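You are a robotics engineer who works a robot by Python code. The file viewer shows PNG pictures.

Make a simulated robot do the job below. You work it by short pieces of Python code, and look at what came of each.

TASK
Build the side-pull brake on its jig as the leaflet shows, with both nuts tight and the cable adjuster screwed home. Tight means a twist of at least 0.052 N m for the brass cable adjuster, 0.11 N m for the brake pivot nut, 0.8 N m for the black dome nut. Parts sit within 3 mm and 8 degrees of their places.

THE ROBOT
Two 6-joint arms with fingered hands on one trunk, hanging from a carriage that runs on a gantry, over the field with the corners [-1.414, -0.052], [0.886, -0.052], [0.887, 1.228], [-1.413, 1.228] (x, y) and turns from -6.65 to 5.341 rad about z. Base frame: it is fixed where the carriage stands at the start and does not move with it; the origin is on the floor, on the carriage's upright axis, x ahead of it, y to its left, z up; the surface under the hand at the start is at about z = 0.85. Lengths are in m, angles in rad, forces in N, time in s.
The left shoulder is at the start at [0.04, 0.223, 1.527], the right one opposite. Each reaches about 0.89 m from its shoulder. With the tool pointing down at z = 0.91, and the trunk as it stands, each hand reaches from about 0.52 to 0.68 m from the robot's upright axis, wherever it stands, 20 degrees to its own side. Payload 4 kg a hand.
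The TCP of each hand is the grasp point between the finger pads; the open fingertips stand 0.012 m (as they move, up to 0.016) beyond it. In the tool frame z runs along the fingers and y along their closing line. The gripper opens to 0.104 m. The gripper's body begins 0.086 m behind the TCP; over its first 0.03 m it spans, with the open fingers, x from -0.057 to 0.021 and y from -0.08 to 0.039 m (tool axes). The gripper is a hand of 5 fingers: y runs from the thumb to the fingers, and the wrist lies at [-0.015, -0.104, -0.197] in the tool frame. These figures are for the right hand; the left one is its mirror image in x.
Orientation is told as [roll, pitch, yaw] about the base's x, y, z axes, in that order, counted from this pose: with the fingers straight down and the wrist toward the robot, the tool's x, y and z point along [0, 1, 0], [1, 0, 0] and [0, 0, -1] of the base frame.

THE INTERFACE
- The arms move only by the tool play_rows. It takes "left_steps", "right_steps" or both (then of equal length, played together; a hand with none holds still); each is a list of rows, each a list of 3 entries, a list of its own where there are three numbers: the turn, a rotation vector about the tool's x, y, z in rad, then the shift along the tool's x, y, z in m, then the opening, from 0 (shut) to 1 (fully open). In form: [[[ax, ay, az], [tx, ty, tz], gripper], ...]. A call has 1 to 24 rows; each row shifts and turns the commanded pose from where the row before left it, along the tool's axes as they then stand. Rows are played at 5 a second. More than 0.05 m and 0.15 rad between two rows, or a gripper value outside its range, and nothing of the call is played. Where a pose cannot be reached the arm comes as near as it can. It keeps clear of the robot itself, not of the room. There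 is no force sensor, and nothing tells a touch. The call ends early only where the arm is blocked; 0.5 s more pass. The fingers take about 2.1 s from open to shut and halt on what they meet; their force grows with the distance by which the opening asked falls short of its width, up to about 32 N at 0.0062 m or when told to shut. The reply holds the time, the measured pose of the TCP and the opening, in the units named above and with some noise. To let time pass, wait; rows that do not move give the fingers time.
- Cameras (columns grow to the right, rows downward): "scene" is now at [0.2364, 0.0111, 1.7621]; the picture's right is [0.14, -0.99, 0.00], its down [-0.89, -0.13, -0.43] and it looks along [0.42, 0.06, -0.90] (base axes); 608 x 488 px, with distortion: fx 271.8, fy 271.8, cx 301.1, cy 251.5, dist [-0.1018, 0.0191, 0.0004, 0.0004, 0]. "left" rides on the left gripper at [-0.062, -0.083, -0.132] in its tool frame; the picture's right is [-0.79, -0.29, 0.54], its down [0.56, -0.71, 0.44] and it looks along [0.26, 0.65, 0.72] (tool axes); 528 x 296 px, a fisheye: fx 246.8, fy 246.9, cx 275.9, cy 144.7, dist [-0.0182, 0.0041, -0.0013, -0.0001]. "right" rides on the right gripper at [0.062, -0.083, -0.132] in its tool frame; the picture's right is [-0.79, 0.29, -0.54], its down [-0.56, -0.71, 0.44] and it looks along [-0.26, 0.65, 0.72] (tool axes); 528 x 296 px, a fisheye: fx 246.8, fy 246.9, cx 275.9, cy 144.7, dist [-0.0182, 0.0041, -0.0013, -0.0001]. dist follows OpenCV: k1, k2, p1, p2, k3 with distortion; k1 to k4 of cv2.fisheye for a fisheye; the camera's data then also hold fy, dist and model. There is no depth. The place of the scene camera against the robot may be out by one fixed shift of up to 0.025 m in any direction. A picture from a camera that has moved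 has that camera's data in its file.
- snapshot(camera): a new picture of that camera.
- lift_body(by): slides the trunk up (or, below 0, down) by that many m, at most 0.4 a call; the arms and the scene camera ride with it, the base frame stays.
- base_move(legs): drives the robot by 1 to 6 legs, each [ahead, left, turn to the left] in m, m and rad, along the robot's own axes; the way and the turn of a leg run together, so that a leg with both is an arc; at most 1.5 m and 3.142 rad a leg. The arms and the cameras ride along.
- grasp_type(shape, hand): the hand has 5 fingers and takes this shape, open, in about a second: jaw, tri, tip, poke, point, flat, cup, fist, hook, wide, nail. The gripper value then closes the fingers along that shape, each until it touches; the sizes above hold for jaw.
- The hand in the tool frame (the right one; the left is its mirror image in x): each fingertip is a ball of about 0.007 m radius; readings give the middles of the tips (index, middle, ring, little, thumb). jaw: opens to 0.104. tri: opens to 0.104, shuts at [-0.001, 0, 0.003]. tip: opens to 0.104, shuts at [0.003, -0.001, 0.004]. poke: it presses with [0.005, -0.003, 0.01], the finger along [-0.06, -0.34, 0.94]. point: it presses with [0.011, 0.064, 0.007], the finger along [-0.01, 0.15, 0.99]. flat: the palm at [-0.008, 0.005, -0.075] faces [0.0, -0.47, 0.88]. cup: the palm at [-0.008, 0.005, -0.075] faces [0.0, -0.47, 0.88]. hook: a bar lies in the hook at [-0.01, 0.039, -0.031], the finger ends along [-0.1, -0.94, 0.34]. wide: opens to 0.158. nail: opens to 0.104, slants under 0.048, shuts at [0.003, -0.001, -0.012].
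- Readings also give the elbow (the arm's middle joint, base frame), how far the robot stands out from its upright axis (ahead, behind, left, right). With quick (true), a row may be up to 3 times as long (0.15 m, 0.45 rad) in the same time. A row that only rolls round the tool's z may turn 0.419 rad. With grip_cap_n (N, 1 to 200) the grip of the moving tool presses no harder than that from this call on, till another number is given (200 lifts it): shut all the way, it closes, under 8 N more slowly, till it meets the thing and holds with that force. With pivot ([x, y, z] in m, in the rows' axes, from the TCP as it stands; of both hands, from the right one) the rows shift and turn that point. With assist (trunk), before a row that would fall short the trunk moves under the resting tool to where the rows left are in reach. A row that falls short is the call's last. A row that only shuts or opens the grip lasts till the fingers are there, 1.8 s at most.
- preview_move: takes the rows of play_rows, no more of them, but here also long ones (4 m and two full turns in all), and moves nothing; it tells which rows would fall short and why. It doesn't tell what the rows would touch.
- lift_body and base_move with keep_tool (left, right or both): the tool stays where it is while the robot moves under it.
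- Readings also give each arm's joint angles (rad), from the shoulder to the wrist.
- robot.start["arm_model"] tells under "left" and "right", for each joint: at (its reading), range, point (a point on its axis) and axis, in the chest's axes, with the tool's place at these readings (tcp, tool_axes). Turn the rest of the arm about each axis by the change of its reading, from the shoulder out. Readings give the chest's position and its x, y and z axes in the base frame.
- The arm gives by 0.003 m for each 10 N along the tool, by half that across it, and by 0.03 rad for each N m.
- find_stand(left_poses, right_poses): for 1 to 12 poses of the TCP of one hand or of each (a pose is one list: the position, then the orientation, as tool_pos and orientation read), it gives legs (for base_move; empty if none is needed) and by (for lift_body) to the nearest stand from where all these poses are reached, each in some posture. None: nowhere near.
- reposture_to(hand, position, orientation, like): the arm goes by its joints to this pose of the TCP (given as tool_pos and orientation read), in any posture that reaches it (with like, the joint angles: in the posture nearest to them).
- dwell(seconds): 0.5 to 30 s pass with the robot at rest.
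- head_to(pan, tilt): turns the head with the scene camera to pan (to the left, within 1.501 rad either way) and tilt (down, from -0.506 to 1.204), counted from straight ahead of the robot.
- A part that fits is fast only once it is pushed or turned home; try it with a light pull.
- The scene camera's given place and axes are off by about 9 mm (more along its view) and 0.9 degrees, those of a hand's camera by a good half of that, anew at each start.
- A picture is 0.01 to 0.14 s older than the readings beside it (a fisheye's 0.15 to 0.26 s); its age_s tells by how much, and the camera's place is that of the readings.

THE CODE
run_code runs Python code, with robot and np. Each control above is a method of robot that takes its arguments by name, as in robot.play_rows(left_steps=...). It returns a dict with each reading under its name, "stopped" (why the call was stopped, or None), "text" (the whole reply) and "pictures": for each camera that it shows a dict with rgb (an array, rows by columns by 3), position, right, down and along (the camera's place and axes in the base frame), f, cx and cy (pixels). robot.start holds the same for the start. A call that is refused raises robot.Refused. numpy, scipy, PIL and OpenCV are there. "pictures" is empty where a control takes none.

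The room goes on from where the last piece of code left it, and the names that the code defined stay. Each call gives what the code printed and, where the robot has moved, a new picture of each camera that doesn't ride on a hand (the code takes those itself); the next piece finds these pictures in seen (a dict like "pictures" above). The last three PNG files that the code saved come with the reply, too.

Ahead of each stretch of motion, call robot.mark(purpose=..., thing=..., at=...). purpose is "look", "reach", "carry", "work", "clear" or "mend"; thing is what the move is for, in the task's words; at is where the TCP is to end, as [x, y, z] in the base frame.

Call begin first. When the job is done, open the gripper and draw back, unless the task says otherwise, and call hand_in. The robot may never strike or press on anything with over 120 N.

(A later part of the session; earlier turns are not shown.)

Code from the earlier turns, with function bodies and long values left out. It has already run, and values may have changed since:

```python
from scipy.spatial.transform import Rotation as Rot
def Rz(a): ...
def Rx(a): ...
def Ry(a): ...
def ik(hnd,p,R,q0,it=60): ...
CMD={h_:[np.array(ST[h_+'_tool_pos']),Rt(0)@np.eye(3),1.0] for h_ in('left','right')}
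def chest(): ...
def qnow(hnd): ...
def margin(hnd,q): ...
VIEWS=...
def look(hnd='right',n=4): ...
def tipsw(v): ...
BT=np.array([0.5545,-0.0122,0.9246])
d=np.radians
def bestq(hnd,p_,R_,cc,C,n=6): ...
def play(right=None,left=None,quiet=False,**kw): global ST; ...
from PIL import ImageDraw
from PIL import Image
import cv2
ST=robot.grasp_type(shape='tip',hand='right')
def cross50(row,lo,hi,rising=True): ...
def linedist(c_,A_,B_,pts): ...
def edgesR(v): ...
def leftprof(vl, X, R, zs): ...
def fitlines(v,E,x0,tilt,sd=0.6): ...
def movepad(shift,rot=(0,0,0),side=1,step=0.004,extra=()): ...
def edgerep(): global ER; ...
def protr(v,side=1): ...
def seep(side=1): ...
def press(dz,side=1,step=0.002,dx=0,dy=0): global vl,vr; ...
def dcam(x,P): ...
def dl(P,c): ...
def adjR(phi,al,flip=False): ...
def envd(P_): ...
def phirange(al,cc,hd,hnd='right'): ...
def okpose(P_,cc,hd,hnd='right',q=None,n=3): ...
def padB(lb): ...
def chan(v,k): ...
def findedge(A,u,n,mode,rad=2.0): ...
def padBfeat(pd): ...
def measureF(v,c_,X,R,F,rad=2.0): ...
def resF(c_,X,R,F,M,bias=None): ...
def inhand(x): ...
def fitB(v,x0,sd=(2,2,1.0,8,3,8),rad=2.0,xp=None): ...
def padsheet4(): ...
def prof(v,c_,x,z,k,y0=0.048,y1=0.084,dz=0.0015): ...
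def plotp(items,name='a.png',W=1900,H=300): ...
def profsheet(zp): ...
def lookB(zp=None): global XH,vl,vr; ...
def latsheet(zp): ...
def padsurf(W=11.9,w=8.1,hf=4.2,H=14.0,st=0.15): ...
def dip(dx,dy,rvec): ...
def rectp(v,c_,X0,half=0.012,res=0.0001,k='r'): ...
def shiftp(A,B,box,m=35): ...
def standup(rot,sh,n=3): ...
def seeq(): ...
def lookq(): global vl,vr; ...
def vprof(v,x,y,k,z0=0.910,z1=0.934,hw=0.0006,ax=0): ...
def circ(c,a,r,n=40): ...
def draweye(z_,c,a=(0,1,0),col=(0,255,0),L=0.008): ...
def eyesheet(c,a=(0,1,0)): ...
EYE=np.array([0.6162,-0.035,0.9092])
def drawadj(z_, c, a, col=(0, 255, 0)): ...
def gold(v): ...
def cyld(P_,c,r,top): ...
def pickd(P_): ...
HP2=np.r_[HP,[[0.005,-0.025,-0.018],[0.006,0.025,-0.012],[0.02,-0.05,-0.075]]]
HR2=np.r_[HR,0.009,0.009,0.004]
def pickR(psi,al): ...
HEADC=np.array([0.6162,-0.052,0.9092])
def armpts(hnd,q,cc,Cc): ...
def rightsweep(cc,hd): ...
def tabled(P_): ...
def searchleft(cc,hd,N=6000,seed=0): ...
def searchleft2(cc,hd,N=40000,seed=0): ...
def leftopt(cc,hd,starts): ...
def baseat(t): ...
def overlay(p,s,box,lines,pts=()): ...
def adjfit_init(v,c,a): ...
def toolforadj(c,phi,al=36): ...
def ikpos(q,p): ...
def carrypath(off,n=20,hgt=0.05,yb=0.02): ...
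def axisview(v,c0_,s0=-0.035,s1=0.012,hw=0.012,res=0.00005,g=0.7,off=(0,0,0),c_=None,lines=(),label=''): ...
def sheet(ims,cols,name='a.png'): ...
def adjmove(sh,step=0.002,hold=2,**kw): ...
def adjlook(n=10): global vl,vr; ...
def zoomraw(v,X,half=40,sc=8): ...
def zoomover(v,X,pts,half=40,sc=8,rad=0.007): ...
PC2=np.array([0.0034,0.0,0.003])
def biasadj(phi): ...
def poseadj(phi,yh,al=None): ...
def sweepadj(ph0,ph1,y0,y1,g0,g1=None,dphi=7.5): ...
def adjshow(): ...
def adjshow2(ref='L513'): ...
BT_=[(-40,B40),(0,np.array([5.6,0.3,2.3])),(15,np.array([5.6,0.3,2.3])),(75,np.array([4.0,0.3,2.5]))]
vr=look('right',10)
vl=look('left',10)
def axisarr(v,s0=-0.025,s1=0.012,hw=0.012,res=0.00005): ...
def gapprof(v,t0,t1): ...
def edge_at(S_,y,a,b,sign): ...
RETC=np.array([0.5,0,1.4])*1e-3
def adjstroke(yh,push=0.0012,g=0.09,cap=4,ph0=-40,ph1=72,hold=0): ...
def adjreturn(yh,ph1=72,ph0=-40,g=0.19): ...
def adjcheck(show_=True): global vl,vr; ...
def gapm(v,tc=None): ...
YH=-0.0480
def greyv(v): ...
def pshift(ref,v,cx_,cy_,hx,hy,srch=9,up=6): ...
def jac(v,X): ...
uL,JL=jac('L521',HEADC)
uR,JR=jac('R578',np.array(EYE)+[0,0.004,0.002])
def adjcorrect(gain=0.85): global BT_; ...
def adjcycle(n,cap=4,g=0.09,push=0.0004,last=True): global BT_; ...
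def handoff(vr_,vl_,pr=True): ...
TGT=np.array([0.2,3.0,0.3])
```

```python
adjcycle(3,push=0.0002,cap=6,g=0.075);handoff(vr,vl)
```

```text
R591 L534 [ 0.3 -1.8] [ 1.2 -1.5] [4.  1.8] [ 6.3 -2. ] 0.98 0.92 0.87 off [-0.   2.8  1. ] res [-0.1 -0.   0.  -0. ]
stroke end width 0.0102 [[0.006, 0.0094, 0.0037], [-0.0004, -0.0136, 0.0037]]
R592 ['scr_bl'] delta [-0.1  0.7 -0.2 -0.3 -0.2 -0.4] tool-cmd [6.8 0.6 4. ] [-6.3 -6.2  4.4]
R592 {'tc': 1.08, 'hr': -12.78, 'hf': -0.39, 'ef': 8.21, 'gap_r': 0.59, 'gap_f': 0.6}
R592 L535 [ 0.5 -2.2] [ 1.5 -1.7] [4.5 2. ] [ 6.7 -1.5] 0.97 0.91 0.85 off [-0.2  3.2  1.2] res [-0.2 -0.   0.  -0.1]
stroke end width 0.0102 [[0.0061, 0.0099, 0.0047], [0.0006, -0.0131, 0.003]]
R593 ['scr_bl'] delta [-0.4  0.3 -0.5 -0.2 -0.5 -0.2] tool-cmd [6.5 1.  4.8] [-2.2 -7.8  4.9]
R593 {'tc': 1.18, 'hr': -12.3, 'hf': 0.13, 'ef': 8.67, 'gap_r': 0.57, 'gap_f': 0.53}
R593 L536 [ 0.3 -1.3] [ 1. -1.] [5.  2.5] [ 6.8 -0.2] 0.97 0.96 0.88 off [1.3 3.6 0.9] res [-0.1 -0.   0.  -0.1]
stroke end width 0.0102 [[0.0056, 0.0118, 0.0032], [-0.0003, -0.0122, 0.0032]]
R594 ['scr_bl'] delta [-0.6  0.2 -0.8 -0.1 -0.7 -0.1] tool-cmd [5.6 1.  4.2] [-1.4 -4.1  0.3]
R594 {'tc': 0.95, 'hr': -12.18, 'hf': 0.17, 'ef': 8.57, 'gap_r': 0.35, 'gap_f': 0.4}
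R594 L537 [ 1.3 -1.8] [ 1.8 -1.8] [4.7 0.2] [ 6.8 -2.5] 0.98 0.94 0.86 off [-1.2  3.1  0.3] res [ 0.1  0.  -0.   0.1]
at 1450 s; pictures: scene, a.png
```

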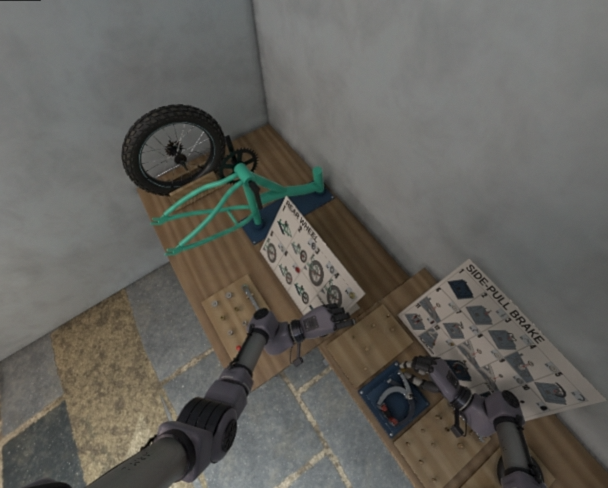

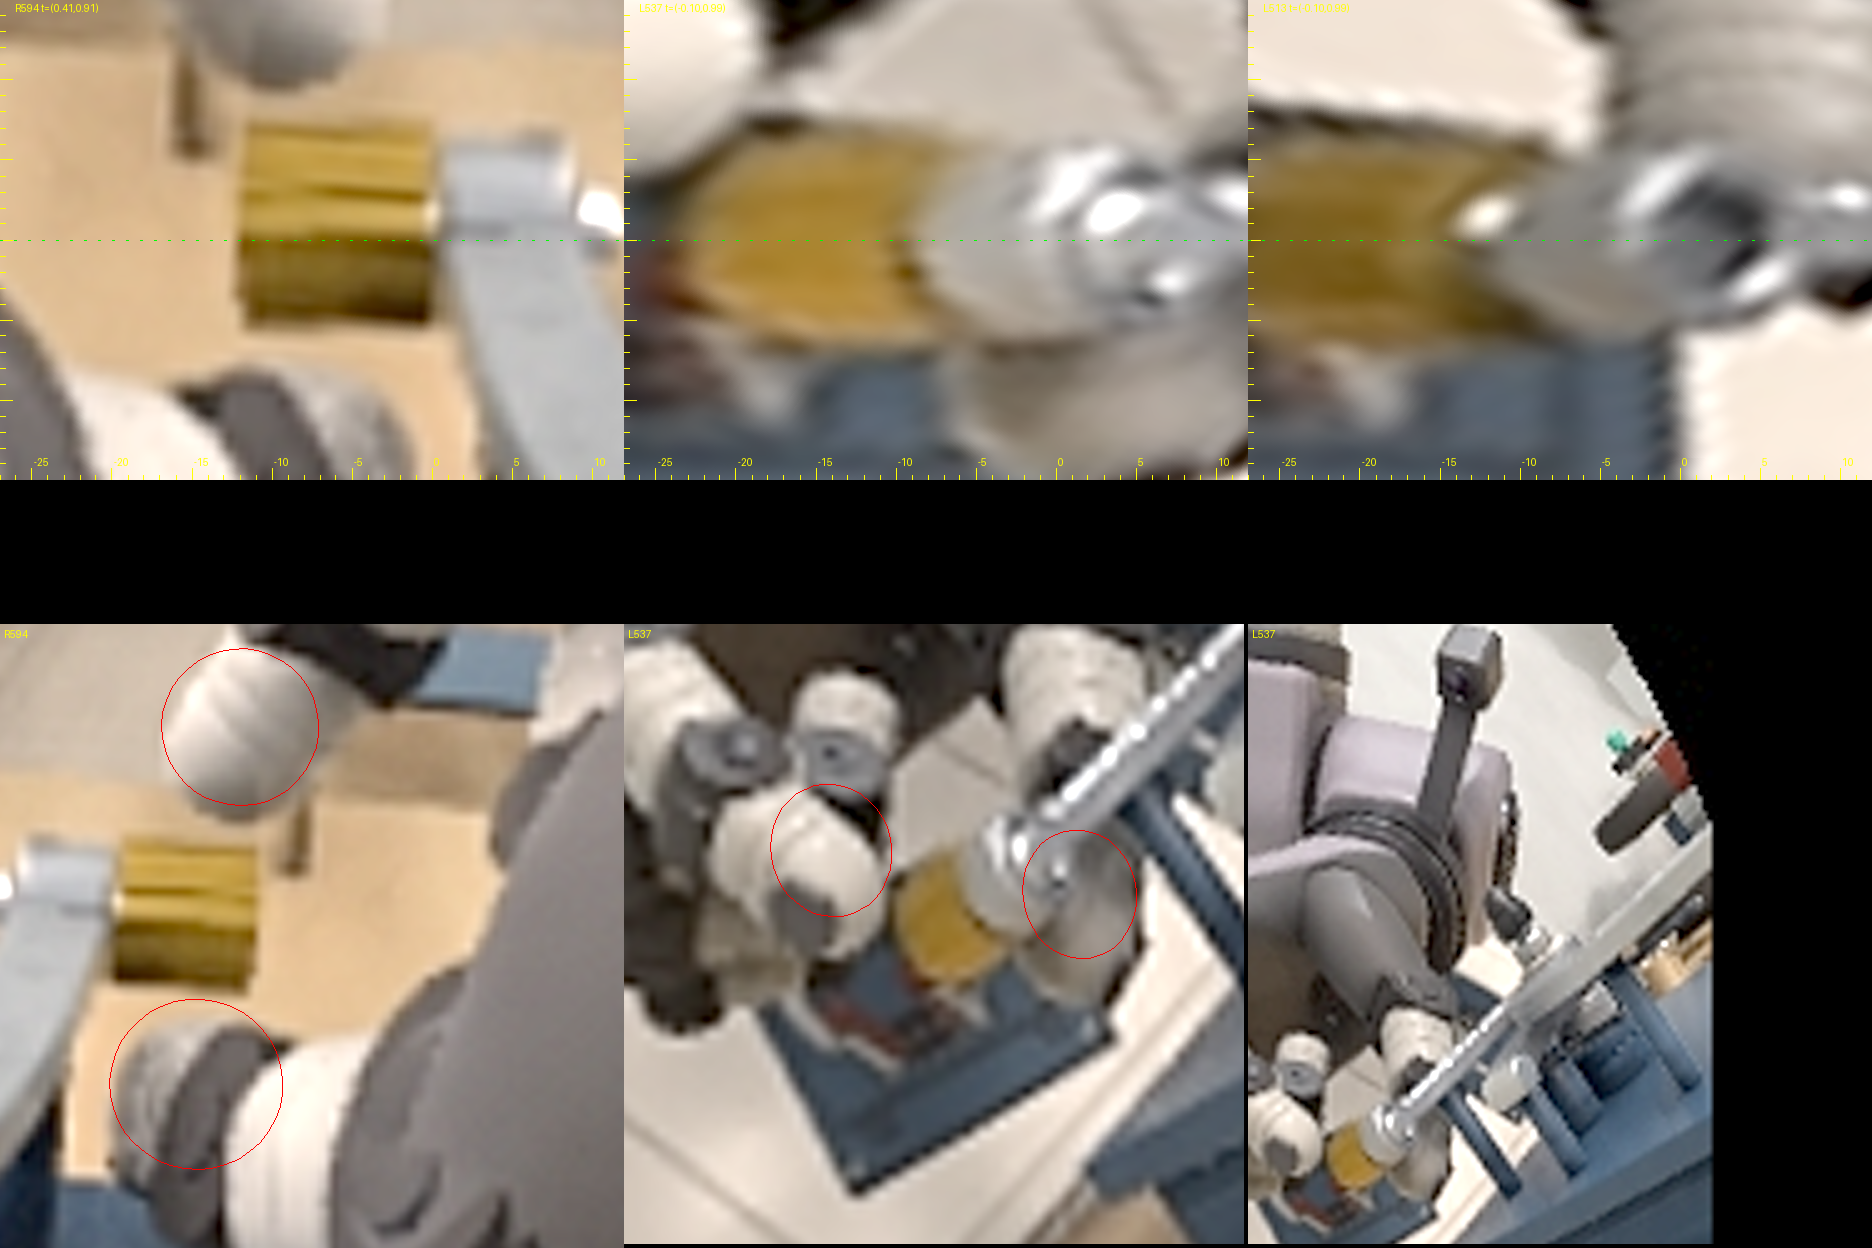

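```python
def brakeshift(vl_,ref='L505'):
    out={}
    for nm,X,hx,hy in [('dome',np.array([BT[0],BT[1],0.928]),5,5),('lever',np.array([0.592,-0.028,0.909]),6,6),('holderS',None,6,6),('post',None,5,8)]:
        if nm=='holderS':u_=uB+np.array([(1513-1248-310)/5,(1078-624-310)/5])
        elif nm=='post':u_=uB+np.array([(1665-1248-310)/5,(1045-624-310)/5])
        else:u_=jac(ref,X)[0]
        s_,m_=pshift(ref,vl_,u_[0],u_[1],hx,hy,srch=4,up=10);out[nm]=(s_.round(1).tolist(),round(m_,2))
    return out
uB=jac('L537',BT+np.array([0.02,0.02,-0.01]))[0]
for v in ['L508','L513','L516','L521','L526','L530','L534','L537']:print(v,brakeshift(v))
Xc=BT+np.array([0.025,0.02,-0.012])
sheet([zoomraw('L505',Xc,60,8),zoomraw('L537',Xc,60,8)],2)
```

```text
L508 {'dome': ([0.0, 0.1], 1.0), 'lever': ([0.0, 0.1], 0.95), 'holderS': ([0.0, 0.1], 0.99), 'post': ([0.0, 0.0], 1.0)}
L513 {'dome': ([0.0, 0.0], 1.0), 'lever': ([0.0, 0.1], 0.93), 'holderS': ([0.0, 0.1], 0.99), 'post': ([0.0, 0.0], 1.0)}
L516 {'dome': ([0.3, 0.6], 0.59), 'lever': ([4.0, -4.0], 0.61), 'holderS': ([-0.1, 0.3], 0.94), 'post': ([0.0, 0.0], 0.99)}
L521 {'dome': ([0.4, 0.3], 0.63), 'lever': ([0.3, -0.1], 0.72), 'holderS': ([0.3, -0.1], 0.95), 'post': ([0.0, -0.4], 0.98)}
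L526 {'dome': ([0.1, 0.6], 0.63), 'lever': ([0.1, 0.0], 0.7), 'holderS': ([0.0, 0.1], 0.98), 'post': ([-0.1, 0.0], 0.98)}
L530 {'dome': ([0.4, 0.4], 0.63), 'lever': ([4.0, -4.0], 0.66), 'holderS': ([0.0, 0.1], 0.97), 'post': ([0.0, -0.1], 0.99)}
L534 {'dome': ([0.2, 0.3], 0.62), 'lever': ([-4.0, 4.0], 0.69), 'holderS': ([-0.2, 0.4], 0.91), 'post': ([0.0, 0.1], 0.99)}
L537 {'dome': ([0.8, 0.6], 0.62), 'lever': ([-3.9, 4.0], 0.71), 'holderS': ([0.0, 0.1], 0.94), 'post': ([0.1, -0.5], 0.97)}
at 1450 s; pictures: a.png
```

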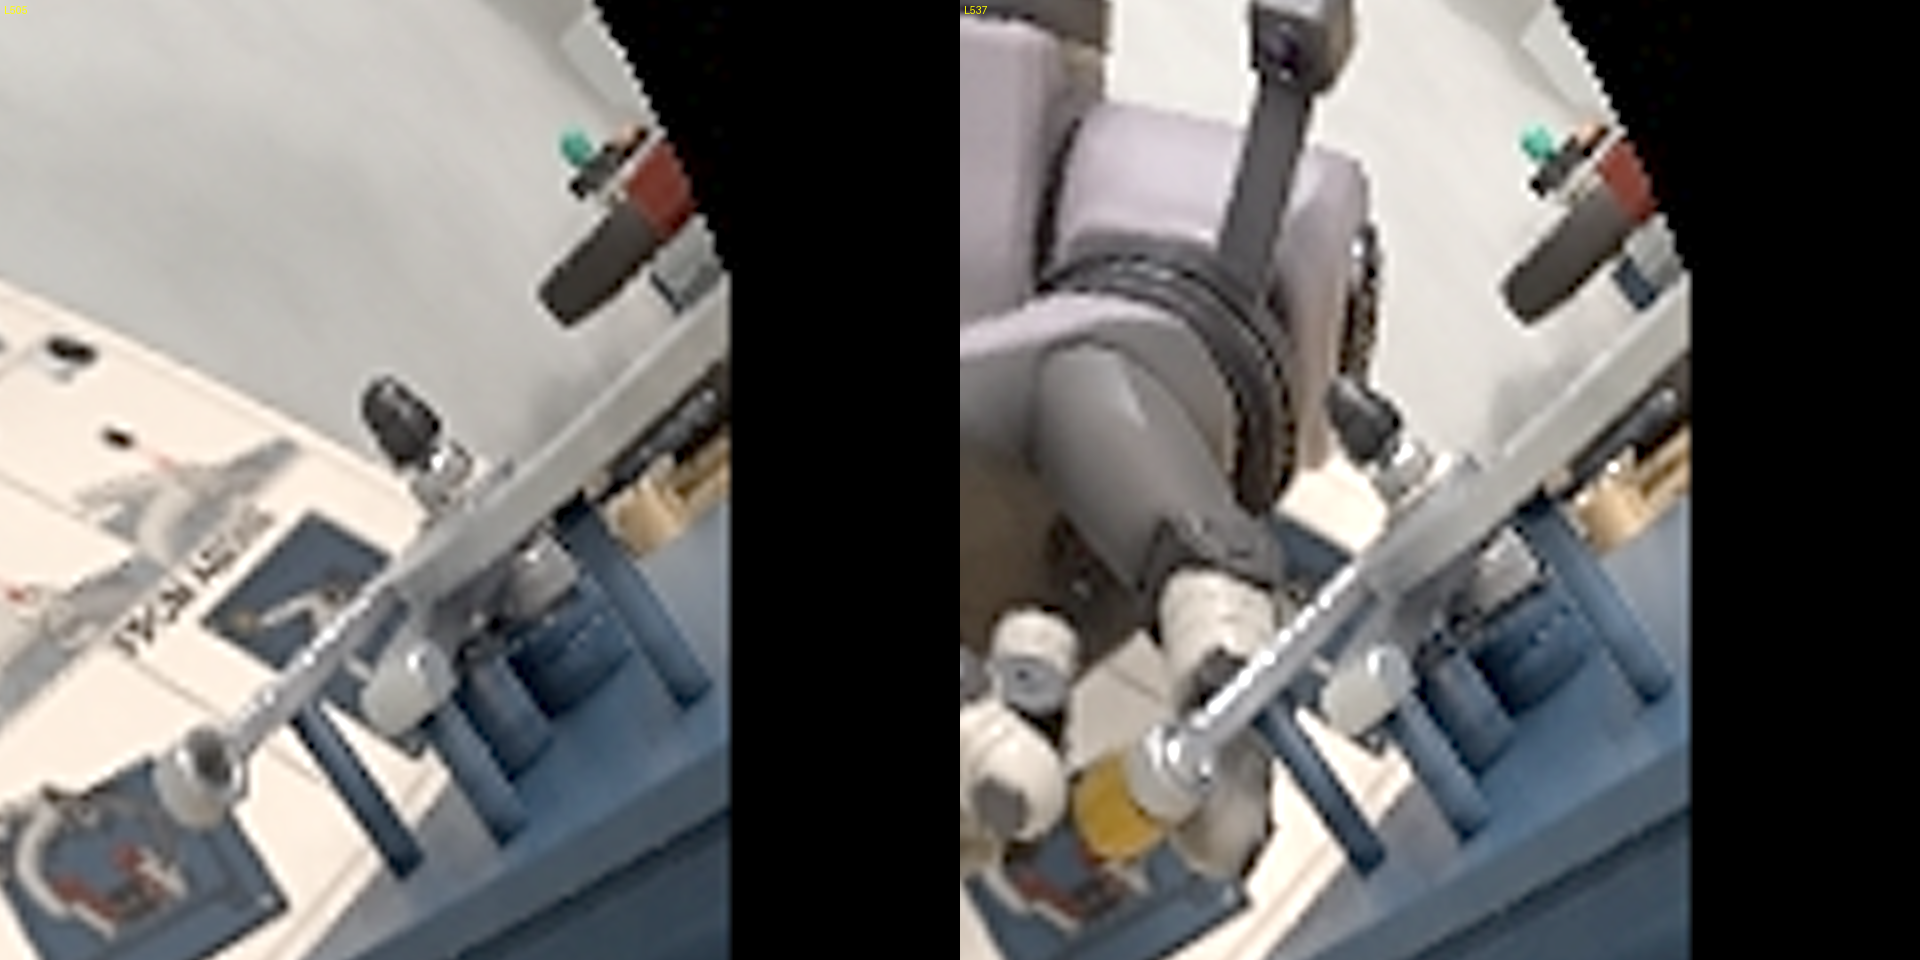

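```python
e=adjcorrect()
adjstroke(YH,push=0.0,cap=8,g=0.06,hold=2)
vr_=look('right',8);vl_=look('left',8);print(brakeshift(vl_))
def endshow(vr_,vl_):
    sheet([axisview(vr_,EYE,s0=-0.027,s1=0.012,hw=0.015,res=0.0000625,lines=(0,)),axisview(vl_,EYE,s0=-0.027,s1=0.012,hw=0.015,res=0.0000625,lines=(0,)),zoomover(vr_,np.array(HEADC)+[0,0.006,0],tipsw(vr_)[[0,4]],30,8)],3,'b.png')
    sheet([zoomraw('L505',Xc,50,9),zoomraw(vl_,Xc,50,9)],2)
endshow(vr_,vl_)
```

```text
R594 L537 [ 1.3 -1.8] [ 1.8 -1.8] [4.7 0.2] [ 6.8 -2.5] 0.98 0.94 0.86 off [-1.2  3.1  0.3] res [ 0.1  0.  -0.   0.1]
stroke end width 0.0096 [[0.006, 0.008, 0.0028], [-0.0007, -0.0113, 0.0013]]
R595 [] delta [0. 0. 0. 0. 0. 0.] tool-cmd [2.2 3.8 4.8] [-5.1 -1.3  0.1]
{'dome': ([-3.0, -2.3], 0.99), 'lever': ([-2.6, -1.7], 0.71), 'holderS': ([-1.0, -0.2], 0.9), 'post': ([-0.1, 0.7], 0.99)}
at 1453 s; pictures: scene, b.png, a.png
```

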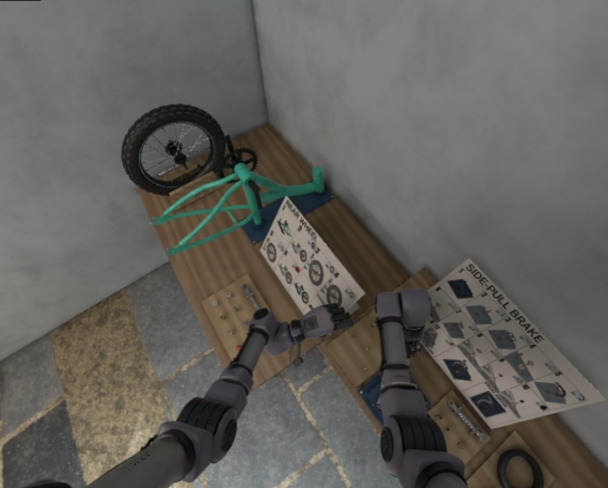

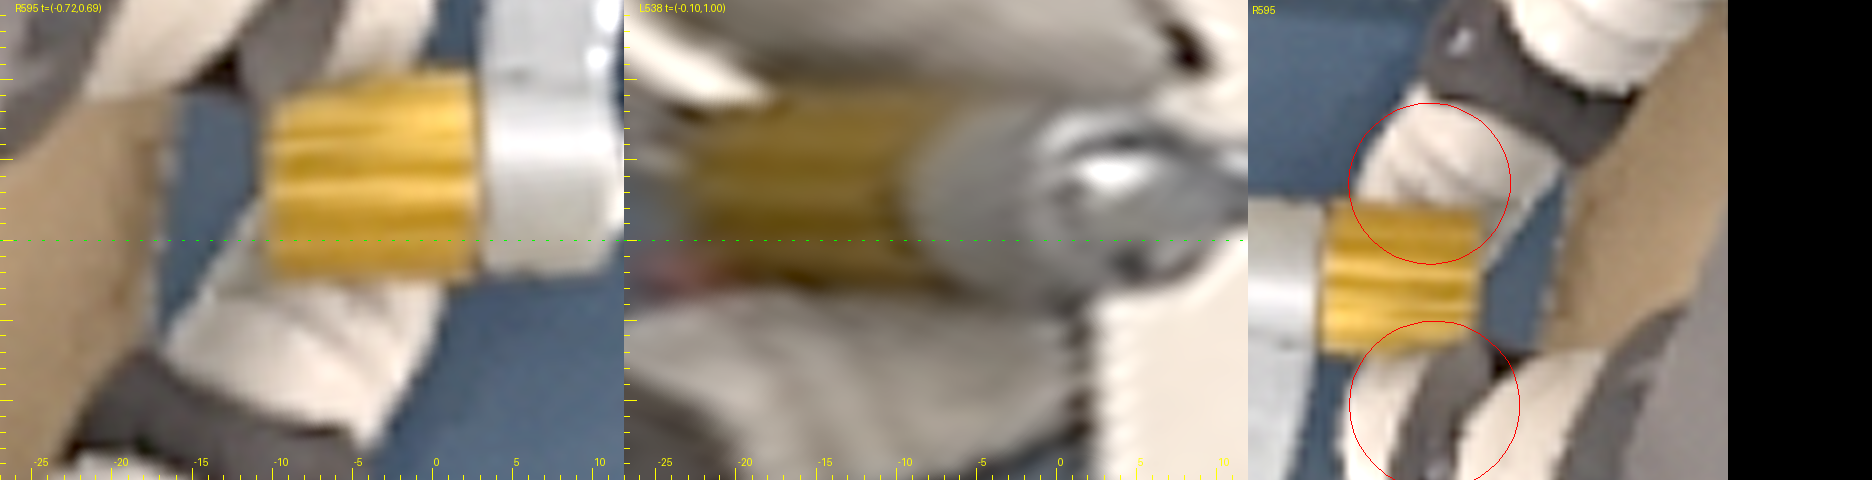

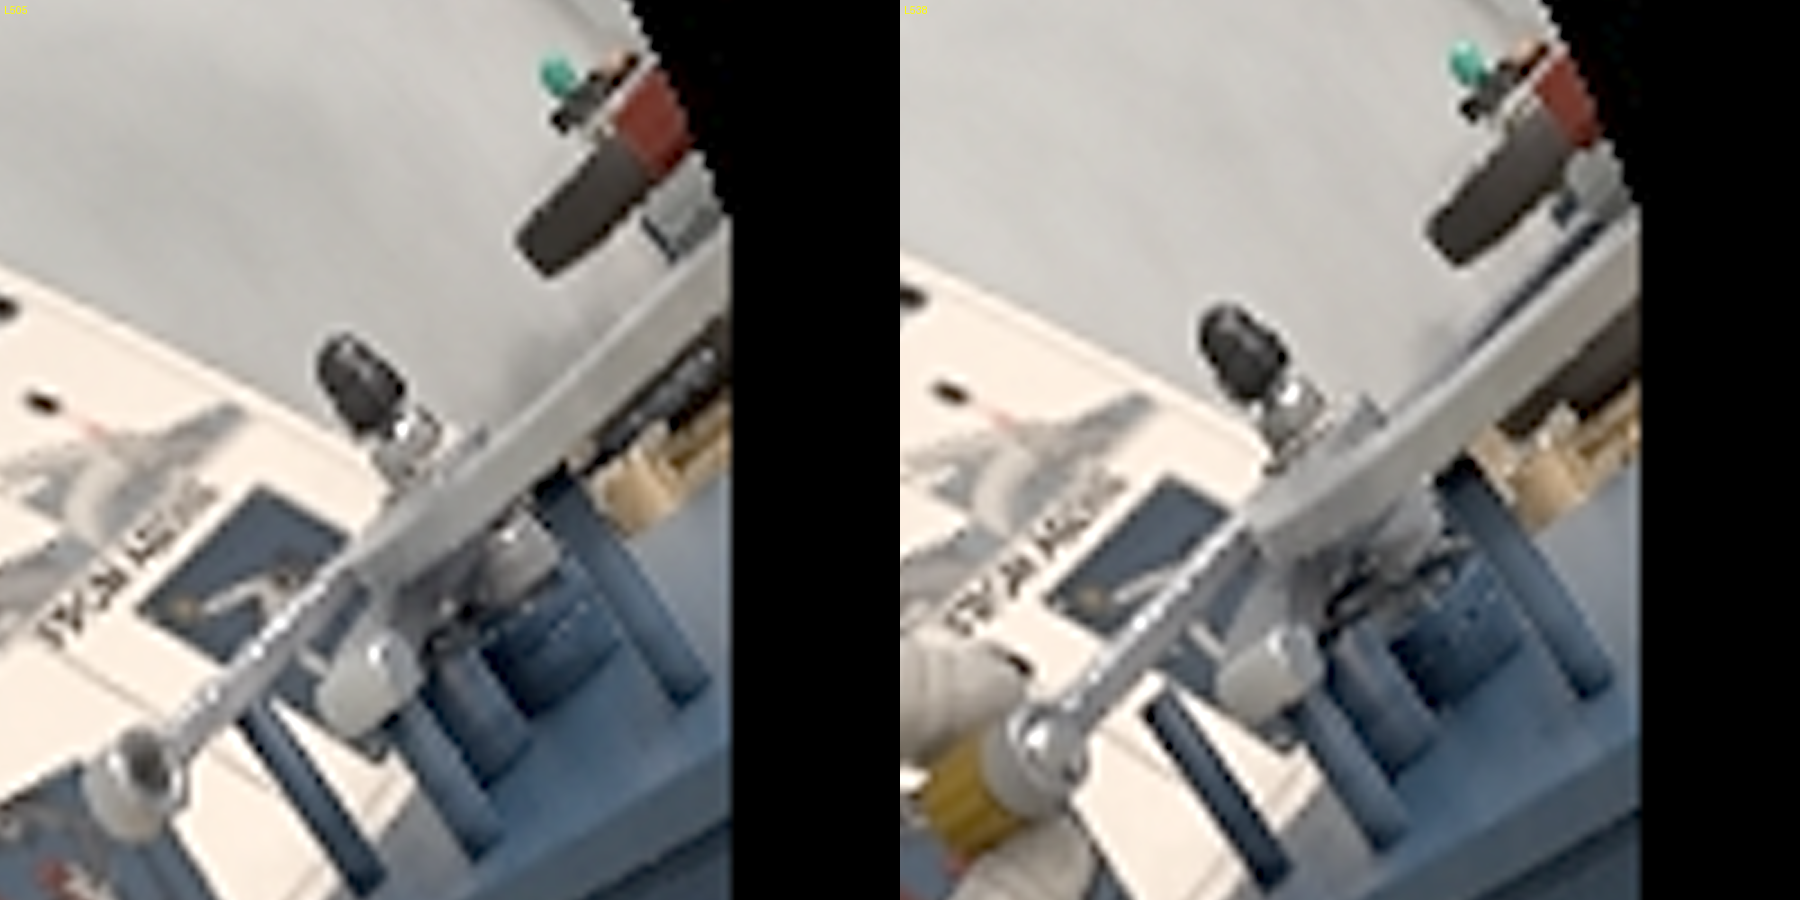

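```python
p,R,g=CMD['right']
pd_=p+np.array([0,0,-0.0015])
play(right=[(pd_,R,g),(pd_,R,0.10),(pd_,R,0.14),(p,R,0.21),(p,R,0.21),(p,R,0.21)],quiet=True,grip_cap_n=8)
vl_=look('left',8);vr_=look('right',8);print(brakeshift(vl_))
def zoomsame(ref,v,X,half=50,sc=9):
    u_=jac(ref,X)[0];im=np.array(VIEWS[v][1]['rgb'],np.float32)
    M_=np.array([[sc,0,half*sc-sc*u_[0]],[0,sc,half*sc-sc*u_[1]]],np.float32)
    o=cv2.warpAffine(im,M_,(2*half*sc,2*half*sc),flags=cv2.INTER_CUBIC)
    I_=Image.fromarray((255*(np.clip(o,0,255)/np.percentile(o,99))**0.7).clip(0,255).astype(np.uint8));ImageDraw.Draw(I_).text((4,4),v,fill=(255,0,0));return I_
def endshow(vr_,vl_):
    sheet([axisview(vr_,EYE,s0=-0.024,s1=0.015,hw=0.015,res=0.0000625,lines=(0,)),axisview(vl_,EYE,s0=-0.024,s1=0.015,hw=0.015,res=0.0000625,lines=(0,)),zoomover(vr_,np.array(HEADC)+[0,0.006,0],tipsw(vr_)[[0,4]],30,8)],3,'b.png')
    sheet([zoomsame('L505','L505',Xc),zoomsame('L505',vl_,Xc)],2)
endshow(vr_,vl_)
```

```text
R596 [] delta [0. 0. 0. 0. 0. 0.] tool-cmd [7.1 2.4 5.8] [ -2.  -11.2   1.8]
{'dome': ([0.0, 0.0], 1.0), 'lever': ([0.0, 0.1], 0.9), 'holderS': ([-0.2, 0.1], 0.88), 'post': ([0.0, 0.0], 1.0)}
at 1455 s; pictures: scene, b.png, a.png
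```

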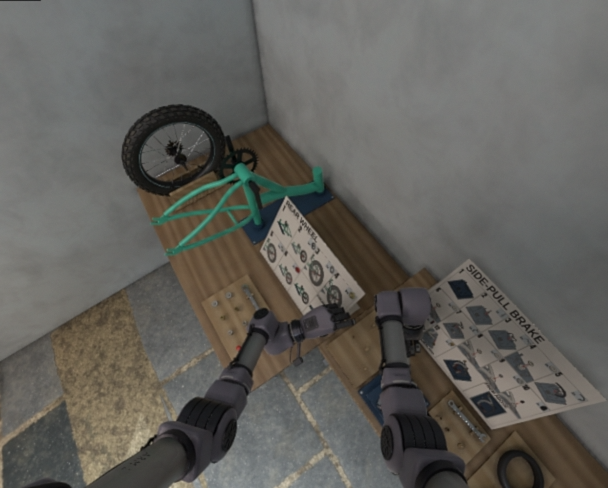

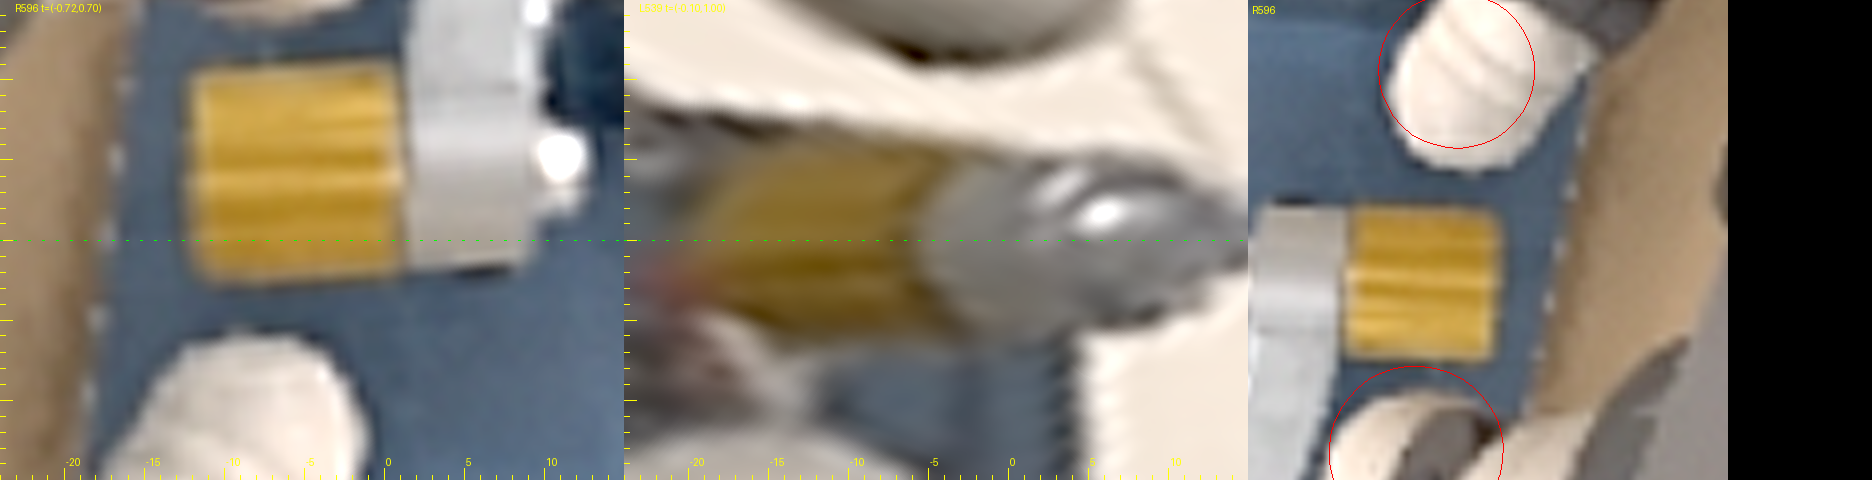

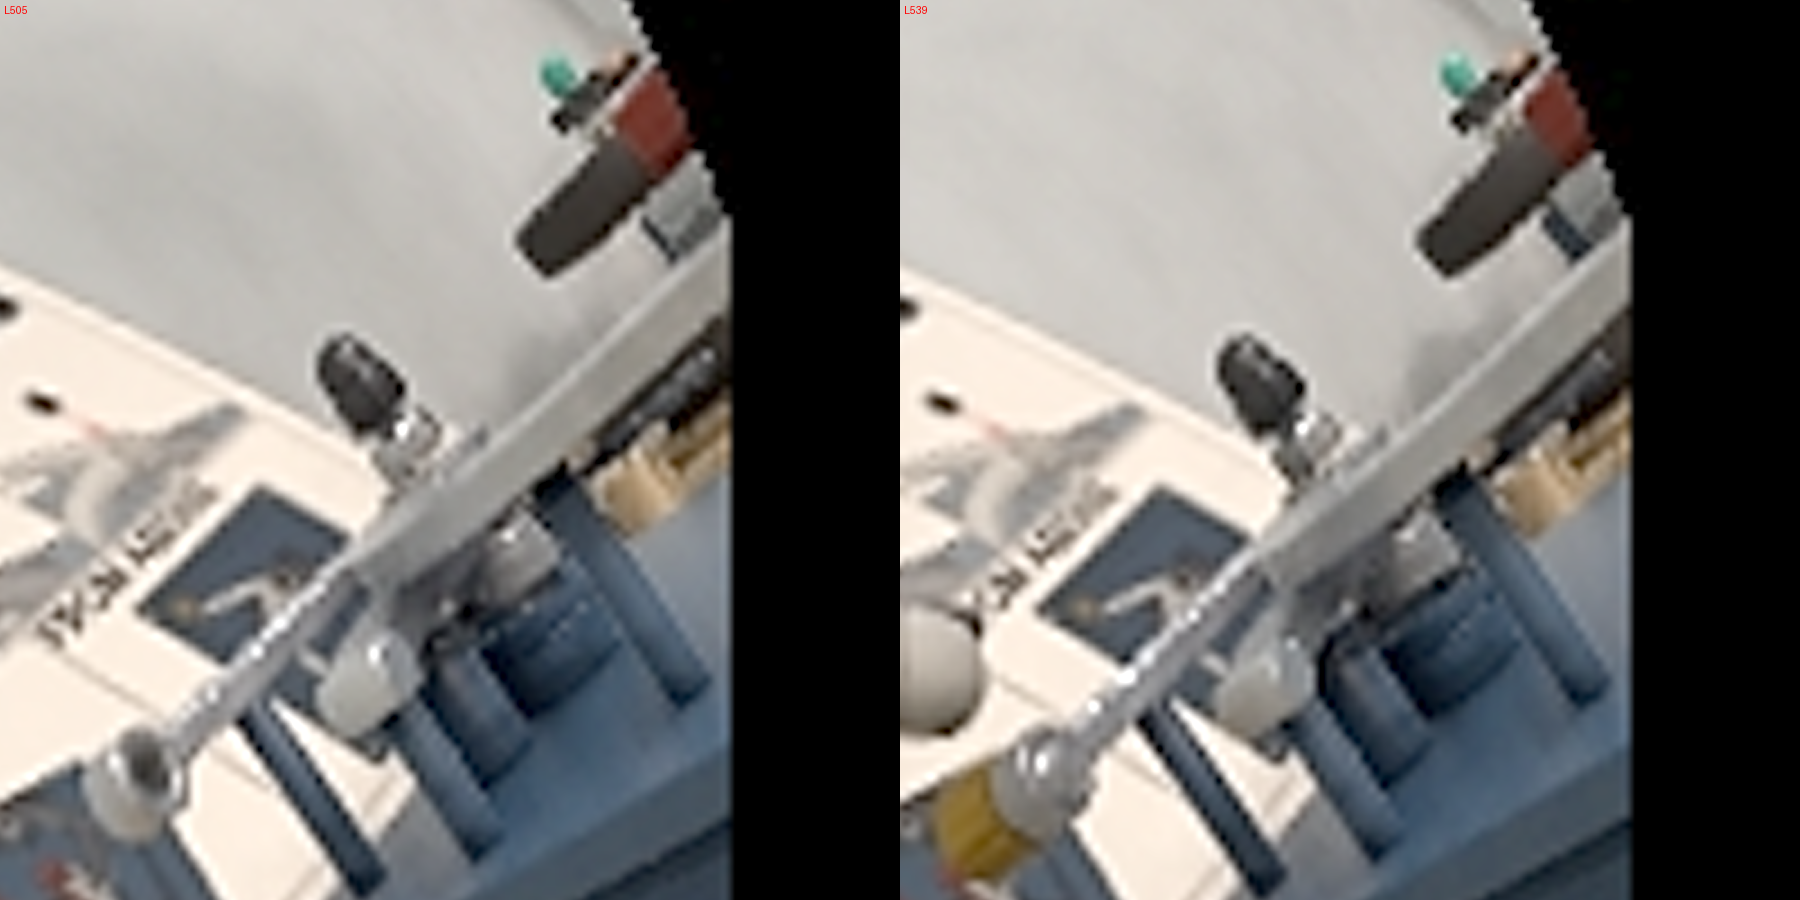

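```python
print(HP2.round(3).tolist(),HR2.round(3).tolist())
print(CMD['left'],ST['left_tool_pos'],qnow('left'))
print(np.array(ST['left_tool_pos'])-CMD['left'][0])
```

```text
[[0.0, 0.0, 0.014], [0.021, 0.035, -0.035], [0.024, 0.045, -0.075], [0.015, -0.04, -0.045], [0.024, -0.06, -0.11], [-0.015, 0.045, -0.03], [-0.038, 0.04, -0.04], [-0.058, 0.035, -0.05], [-0.058, 0.0, -0.075], [-0.058, -0.03, -0.12], [0.062, -0.083, -0.132], [0.075, -0.1, -0.15], [-0.015, -0.104, -0.197], [0.005, -0.025, -0.018], [0.006, 0.025, -0.012], [0.02, -0.05, -0.075]] [0.0, 0.004, 0.004, 0.004, 0.01, 0.004, 0.004, 0.004, 0.0, 0.0, 0.016, 0.016, 0.04, 0.009, 0.009, 0.004]
[array([0.8103, 0.0031, 0.9499]), array([[ 0.9499, -0.1831, -0.2533],
       [-0.3077, -0.4047, -0.8612],
       [ 0.0552,  0.8959, -0.4407]]), 0.2] [0.8143, 0.0036, 0.9515] [ 0.148 -0.14   0.831  1.885 -1.232 -2.339]
[0.004  0.0005 0.0016]
at 1455 s; pictures: none, as the robot has not moved
```

```python
def dens(P_,R_,pairs,n=5):
    o=[P_];r=[R_]
    for i,j in pairs:
        t=np.linspace(0,1,n+2)[1:-1,None];o.append(P_[i]*(1-t)+P_[j]*t);r.append(R_[i]*(1-t[:,0])+R_[j]*t[:,0])
    return np.vstack(o),np.concatenate(r)
HPd,HRd=dens(HP2,np.maximum(HR2,0.008),[(0,1),(1,2),(0,3),(3,4),(4,12),(2,12),(5,6),(6,7),(7,8),(8,9),(9,12),(10,12),(10,11),(2,4),(2,5),(7,12),(6,12)])
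HPl=HPd*[-1,1,1]
POKE=np.array([-0.005,-0.003,0.01]);FDIR=np.array([0.06,-0.34,0.94]);FDIR/=np.linalg.norm(FDIR)
DOME=np.array([BT[0],BT[1],0.932])
RW=[];RRr=[]
for ph in (-40,-20,0,20):
    R=adjR(ph,27);p=np.array([0.6162,-0.0475,0.9092])-R@PC2;RW.append(p+HPd@R.T);RRr.append(HRd)
RW=np.vstack(RW);RRr=np.concatenate(RRr)
cch,Cch=chest();res_=[]
R00=np.array([[1,0,0],[0,-1,0],[0,0,-1.]]).T
for yaw in range(-90,91,15):
    for lx in (0,10,20,30,40,50):
        for ly in (-30,-15,0,15,30):
            R=Rz(d(yaw))@Rx(d(-lx))@Ry(d(ly))@R00
            f_=R@FDIR;ang=np.degrees(np.arccos(-f_[2]))
            if ang>32:continue
            p=DOME+[0,0,0.007]-R@(POKE-FDIR*0.007);W_=p+HPl@R.T
            cl=(np.linalg.norm(W_[:,None]-RW[None],axis=2)-HRd[:,None]-RRr[None]).min()
            if cl<0.025:continue
            q,e=ik('left',Cch.T@(p-cch),Cch.T@R,qnow('left'),60)
            if e>1e-3:
                q,e,m=bestq('left',p,R,cch,Cch,3)
                if e>1e-3:continue
            m=margin('left',q)
            far=np.linalg.norm(HPl-POKE,axis=1)>0.03
            res_.append((round(cl,3),yaw,lx,ly,round(ang),round(m,2),round(float((envd(W_[far])-HRd[far]).min()),3),q.round(2).tolist(),round(np.degrees(np.linalg.norm(Rot.from_matrix(CMD['left'][1].T@R).as_rotvec())))))
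res_.sort(reverse=True)
for r_ in res_[:40]:print(r_)
print(len(res_))
```

```text
0
at 1455 s; pictures: none, as the robot has not moved
```

```python
res_=[]
for yaw in range(-90,91,15):
    for lx in (0,15,30,45,55):
        for ly in (-30,-15,0,15,30):
            R=Rz(d(yaw))@Rx(d(-lx))@Ry(d(ly))@R00
            f_=R@FDIR;ang=np.degrees(np.arccos(-f_[2]))
            if ang>40:continue
            p=DOME+[0,0,0.007]-R@(POKE-FDIR*0.007);W_=p+HPl@R.T
            D_=(np.linalg.norm(W_[:,None]-RW[None],axis=2)-HRd[:,None]-RRr[None]);cl=D_.min();ij=np.unravel_index(D_.argmin(),D_.shape)
            q,e=ik('left',Cch.T@(p-cch),Cch.T@R,qnow('left'),60)
            m=margin('left',q)
            far=np.linalg.norm(HPl-POKE,axis=1)>0.03
            res_.append((round(float(cl),3),yaw,lx,ly,round(ang),round(float(e),4),round(float(m),2),round(float((envd(W_[far])-HRd[far]).min()),3),q.round(2).tolist(),round(np.degrees(np.linalg.norm(Rot.from_matrix(CMD['left'][1].T@R).as_rotvec()))),HPl[ij[0]].round(3).tolist(),HPd[ij[1]%len(HPd)].round(3).tolist(),ij[1]//len(HPd)))
res_.sort(reverse=True)
for r_ in res_[:15]:print(r_)
print()
for r_ in [r_ for r_ in res_ if r_[5]<1e-3][:25]:print(r_)
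```

```text
(0.021, 90, 45, 30, 33, 0.2163, -0.21, 0.012, [-0.23, -0.4, 0.13, 2.86, -1.57, -3.0], 87, [-0.0, 0.0, 0.014], [0.012, -0.033, -0.035], np.int64(1))
(0.021, 90, 30, 30, 26, 0.2357, -0.21, 0.014, [-0.4, -0.4, 0.44, 2.86, -1.23, -3.0], 93, [-0.004, 0.006, 0.005], [0.015, -0.04, -0.045], np.int64(1))
(0.021, 90, 15, 30, 26, 0.2659, -0.21, 0.017, [-0.52, -0.4, 0.66, 2.86, -0.91, -3.0], 101, [-0.062, -0.083, -0.132], [0.075, -0.1, -0.15], np.int64(1))
(0.021, 90, 0, 30, 33, 0.3226, -0.21, 0.018, [-0.74, -0.4, 1.11, 2.86, -0.44, -3.0], 109, [-0.0, 0.0, 0.014], [0.015, -0.04, -0.045], np.int64(0))
(0.02, 75, 55, 15, 36, 0.237, -0.21, 0.01, [-0.32, -0.4, 0.33, 2.86, -1.49, -3.0], 81, [-0.024, 0.045, -0.075], [0.062, -0.083, -0.132], np.int64(1))
(0.02, 75, 45, 15, 27, 0.222, -0.21, 0.012, [-0.18, -0.4, 0.03, 2.86, -1.5, -3.0], 84, [-0.004, 0.006, 0.005], [0.015, -0.04, -0.045], np.int64(1))
(0.02, 75, 30, 30, 26, 0.1763, -0.21, 0.013, [-0.28, -0.4, 0.33, 2.86, -1.16, -3.0], 80, [-0.004, 0.006, 0.005], [0.015, -0.04, -0.045], np.int64(1))
(0.02, 75, 15, 30, 26, 0.2404, -0.21, 0.016, [-0.64, -0.4, 1.02, 2.86, -0.6, -3.0], 89, [-0.004, 0.006, 0.005], [0.015, -0.04, -0.045], np.int64(1))
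(0.019, 75, 45, 30, 33, 0.1633, -0.21, 0.011, [-0.2, -0.4, 0.17, 2.86, -1.43, -3.0], 73, [-0.0, 0.0, 0.014], [0.012, -0.033, -0.035], np.int64(1))
(0.019, 60, 45, 15, 27, 0.1701, -0.21, 0.011, [-0.21, -0.4, 0.29, 2.86, -1.28, -3.0], 69, [-0.004, 0.006, 0.005], [0.015, -0.04, -0.045], np.int64(1))
(0.018, 75, 30, 15, 14, 0.2348, -0.21, 0.014, [-0.45, -0.4, 0.54, 2.86, -1.04, -3.0], 89, [-0.024, 0.045, -0.075], [0.062, -0.083, -0.132], np.int64(2))
(0.018, 75, 0, 30, 33, 0.5732, -0.21, 0.018, [-0.83, -0.4, 1.87, 0.17, -0.37, -1.11], 99, [-0.014, 0.023, -0.019], [0.015, -0.04, -0.045], np.int64(2))
(0.018, 60, 55, 15, 36, 0.1836, -0.21, 0.009, [-0.26, -0.4, 0.33, 2.85, -1.4, -3.0], 67, [-0.0, 0.0, 0.014], [0.012, -0.033, -0.035], np.int64(1))
(0.018, 60, 30, 30, 26, 0.1809, -0.21, 0.013, [-0.52, -0.4, 0.9, 2.73, -0.75, -3.0], 68, [-0.004, 0.006, 0.005], [0.015, -0.04, -0.045], np.int64(1))
(0.018, 45, 55, 0, 35, 0.2001, -0.21, 0.009, [-0.09, -0.4, 0.03, 2.86, -1.51, -3.0], 64, [-0.004, 0.006, 0.005], [0.015, -0.04, -0.045], np.int64(1))
at 1455 s; pictures: none, as the robot has not moved
```

```python
BT_=[(a,b+np.array([0.1,-0.25,-0.25])) for a,b in BT_]
adjreturn(YH,g=0.21);adjcheck();handoff(vr,vl)
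```

```text
R597 ['scr_bl'] delta [-0.4 -0.  -0.5 -0.  -0.5  0.1] tool-cmd [5.4 0.2 4.7] [-2.2 -7.4  5.8]
R597 {'tc': 0.98, 'hr': -12.4, 'hf': 0.4, 'ef': 8.59, 'gap_r': 0.59, 'gap_f': 0.19}
R597 L540 [ 0.3 -1.7] [ 1.8 -1.7] [4.  1.5] [ 6.  -1.3] 0.94 0.94 0.83 off [-0.3  2.8  0.9] res [-0.2 -0.   0.1 -0.1]
at 1459 s; pictures: scene, a.png
```

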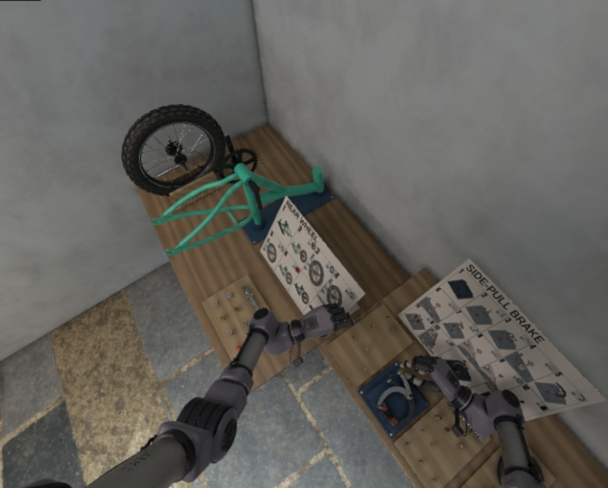

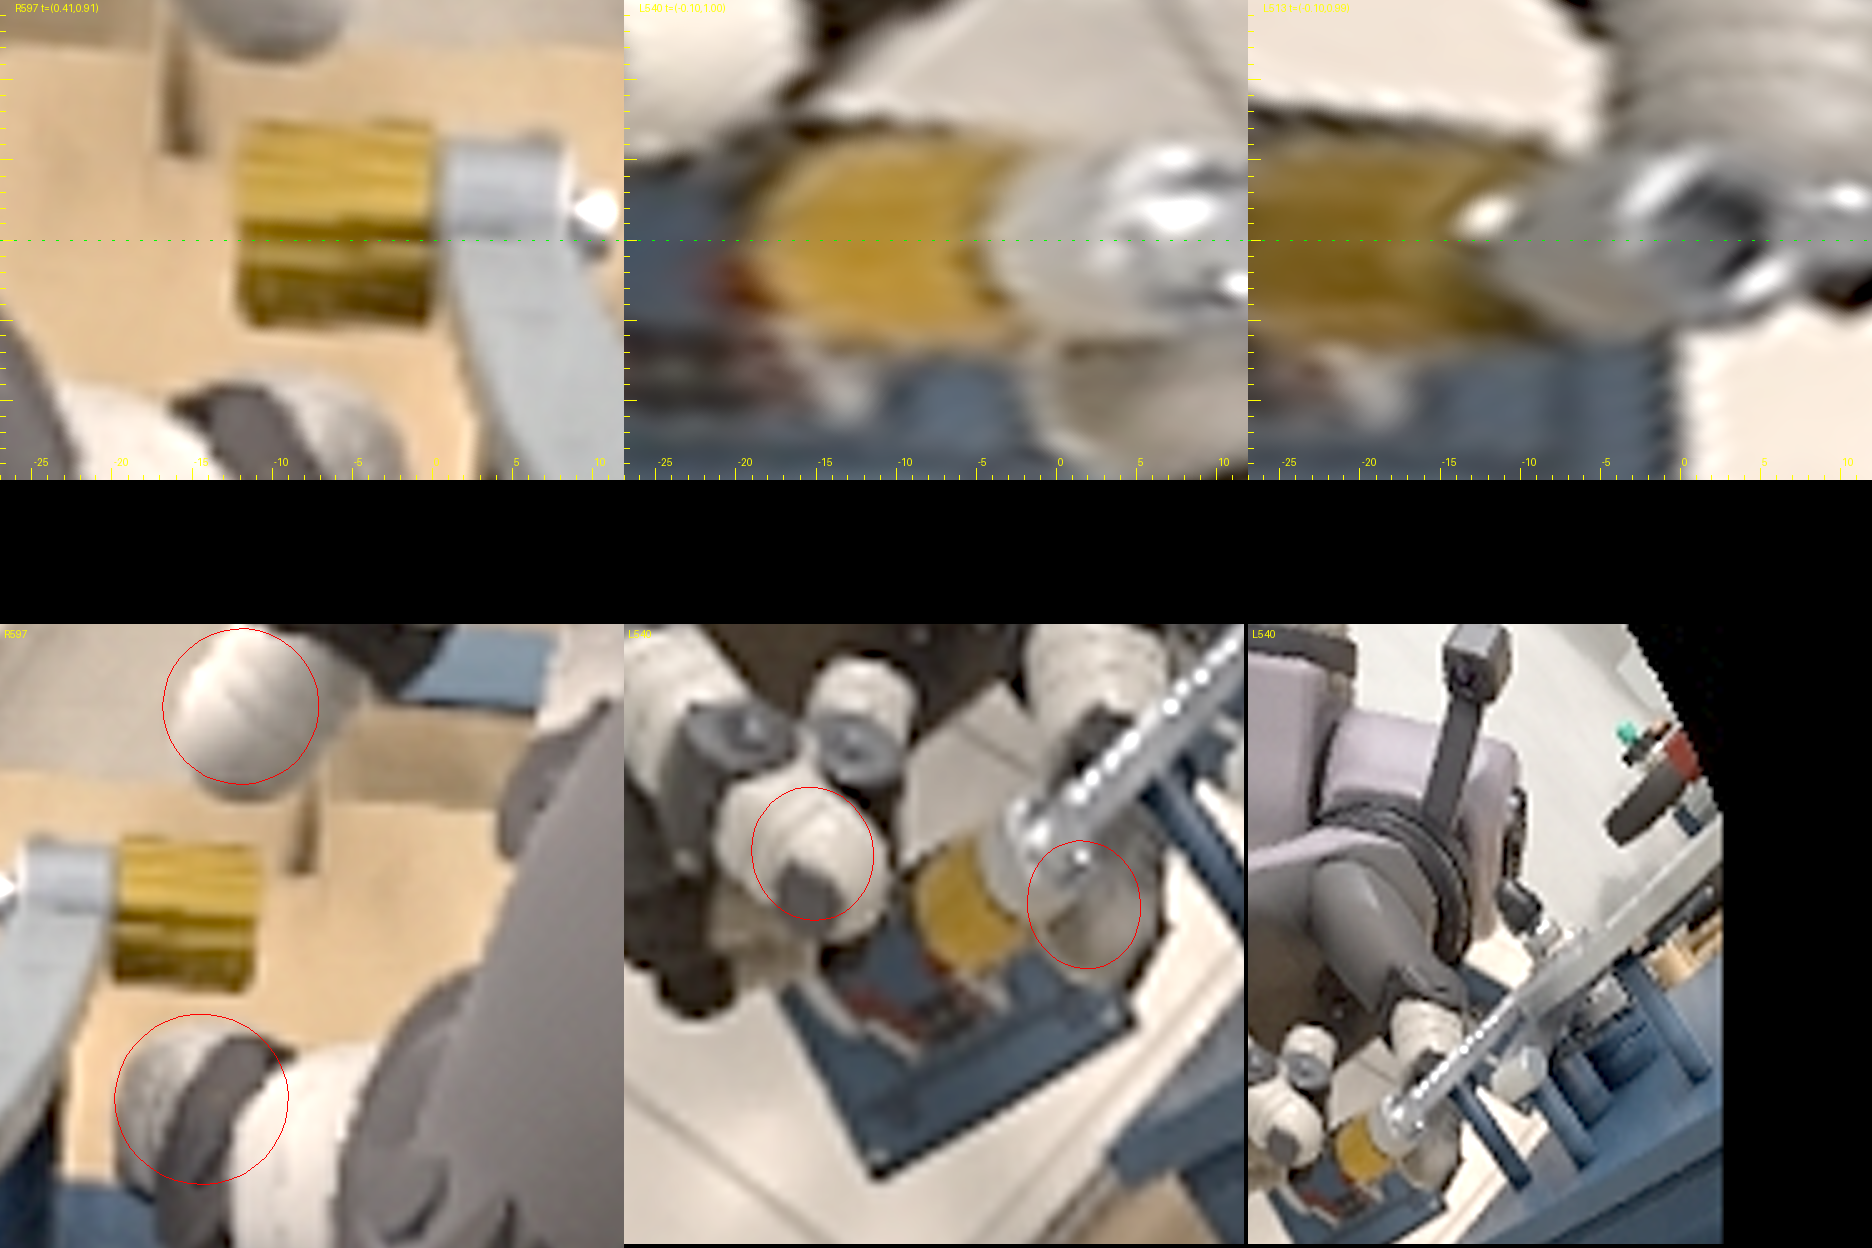

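```python
robot.mark(purpose='work',thing='brass cable adjuster',at=[0.613,-0.047,0.910])
p,R=poseadj(-40,YH);G_=0.05
P_=[(p+RETC,R,G_),(p+RETC,R,G_)]
S_=sweepadj(-40,-10,YH,YH,G_,dphi=7.5)
for i,(p,R,g_) in enumerate(S_):P_.append((p+RETC*max(0,1-(i+1)/3)+np.array([0,0,-0.0007*(i+1)/4]),R,g_))
play(right=P_+[P_[-1]],quiet=True,grip_cap_n=13)
print(ST['right_width'],[ST['right_fingertips'][k] for k in (0,4)])
vl_=look('left',6);vr_=look('right',6);print(brakeshift(vl_));endshow(vr_,vl_)
```

```text
0.0094 [[0.0064, 0.0082, 0.0028], [-0.0017, -0.0124, 0.0027]]
R598 [] delta [0. 0. 0. 0. 0. 0.] tool-cmd [8.9 0.2 8.4] [-3.2 -9.2  2.1]
{'dome': ([-0.9, -0.9], 0.99), 'lever': ([0.1, -0.1], 0.92), 'holderS': ([0.2, 0.8], 0.84), 'post': ([0.2, -0.5], 0.98)}
at 1461 s; pictures: scene, b.png, a.png
```

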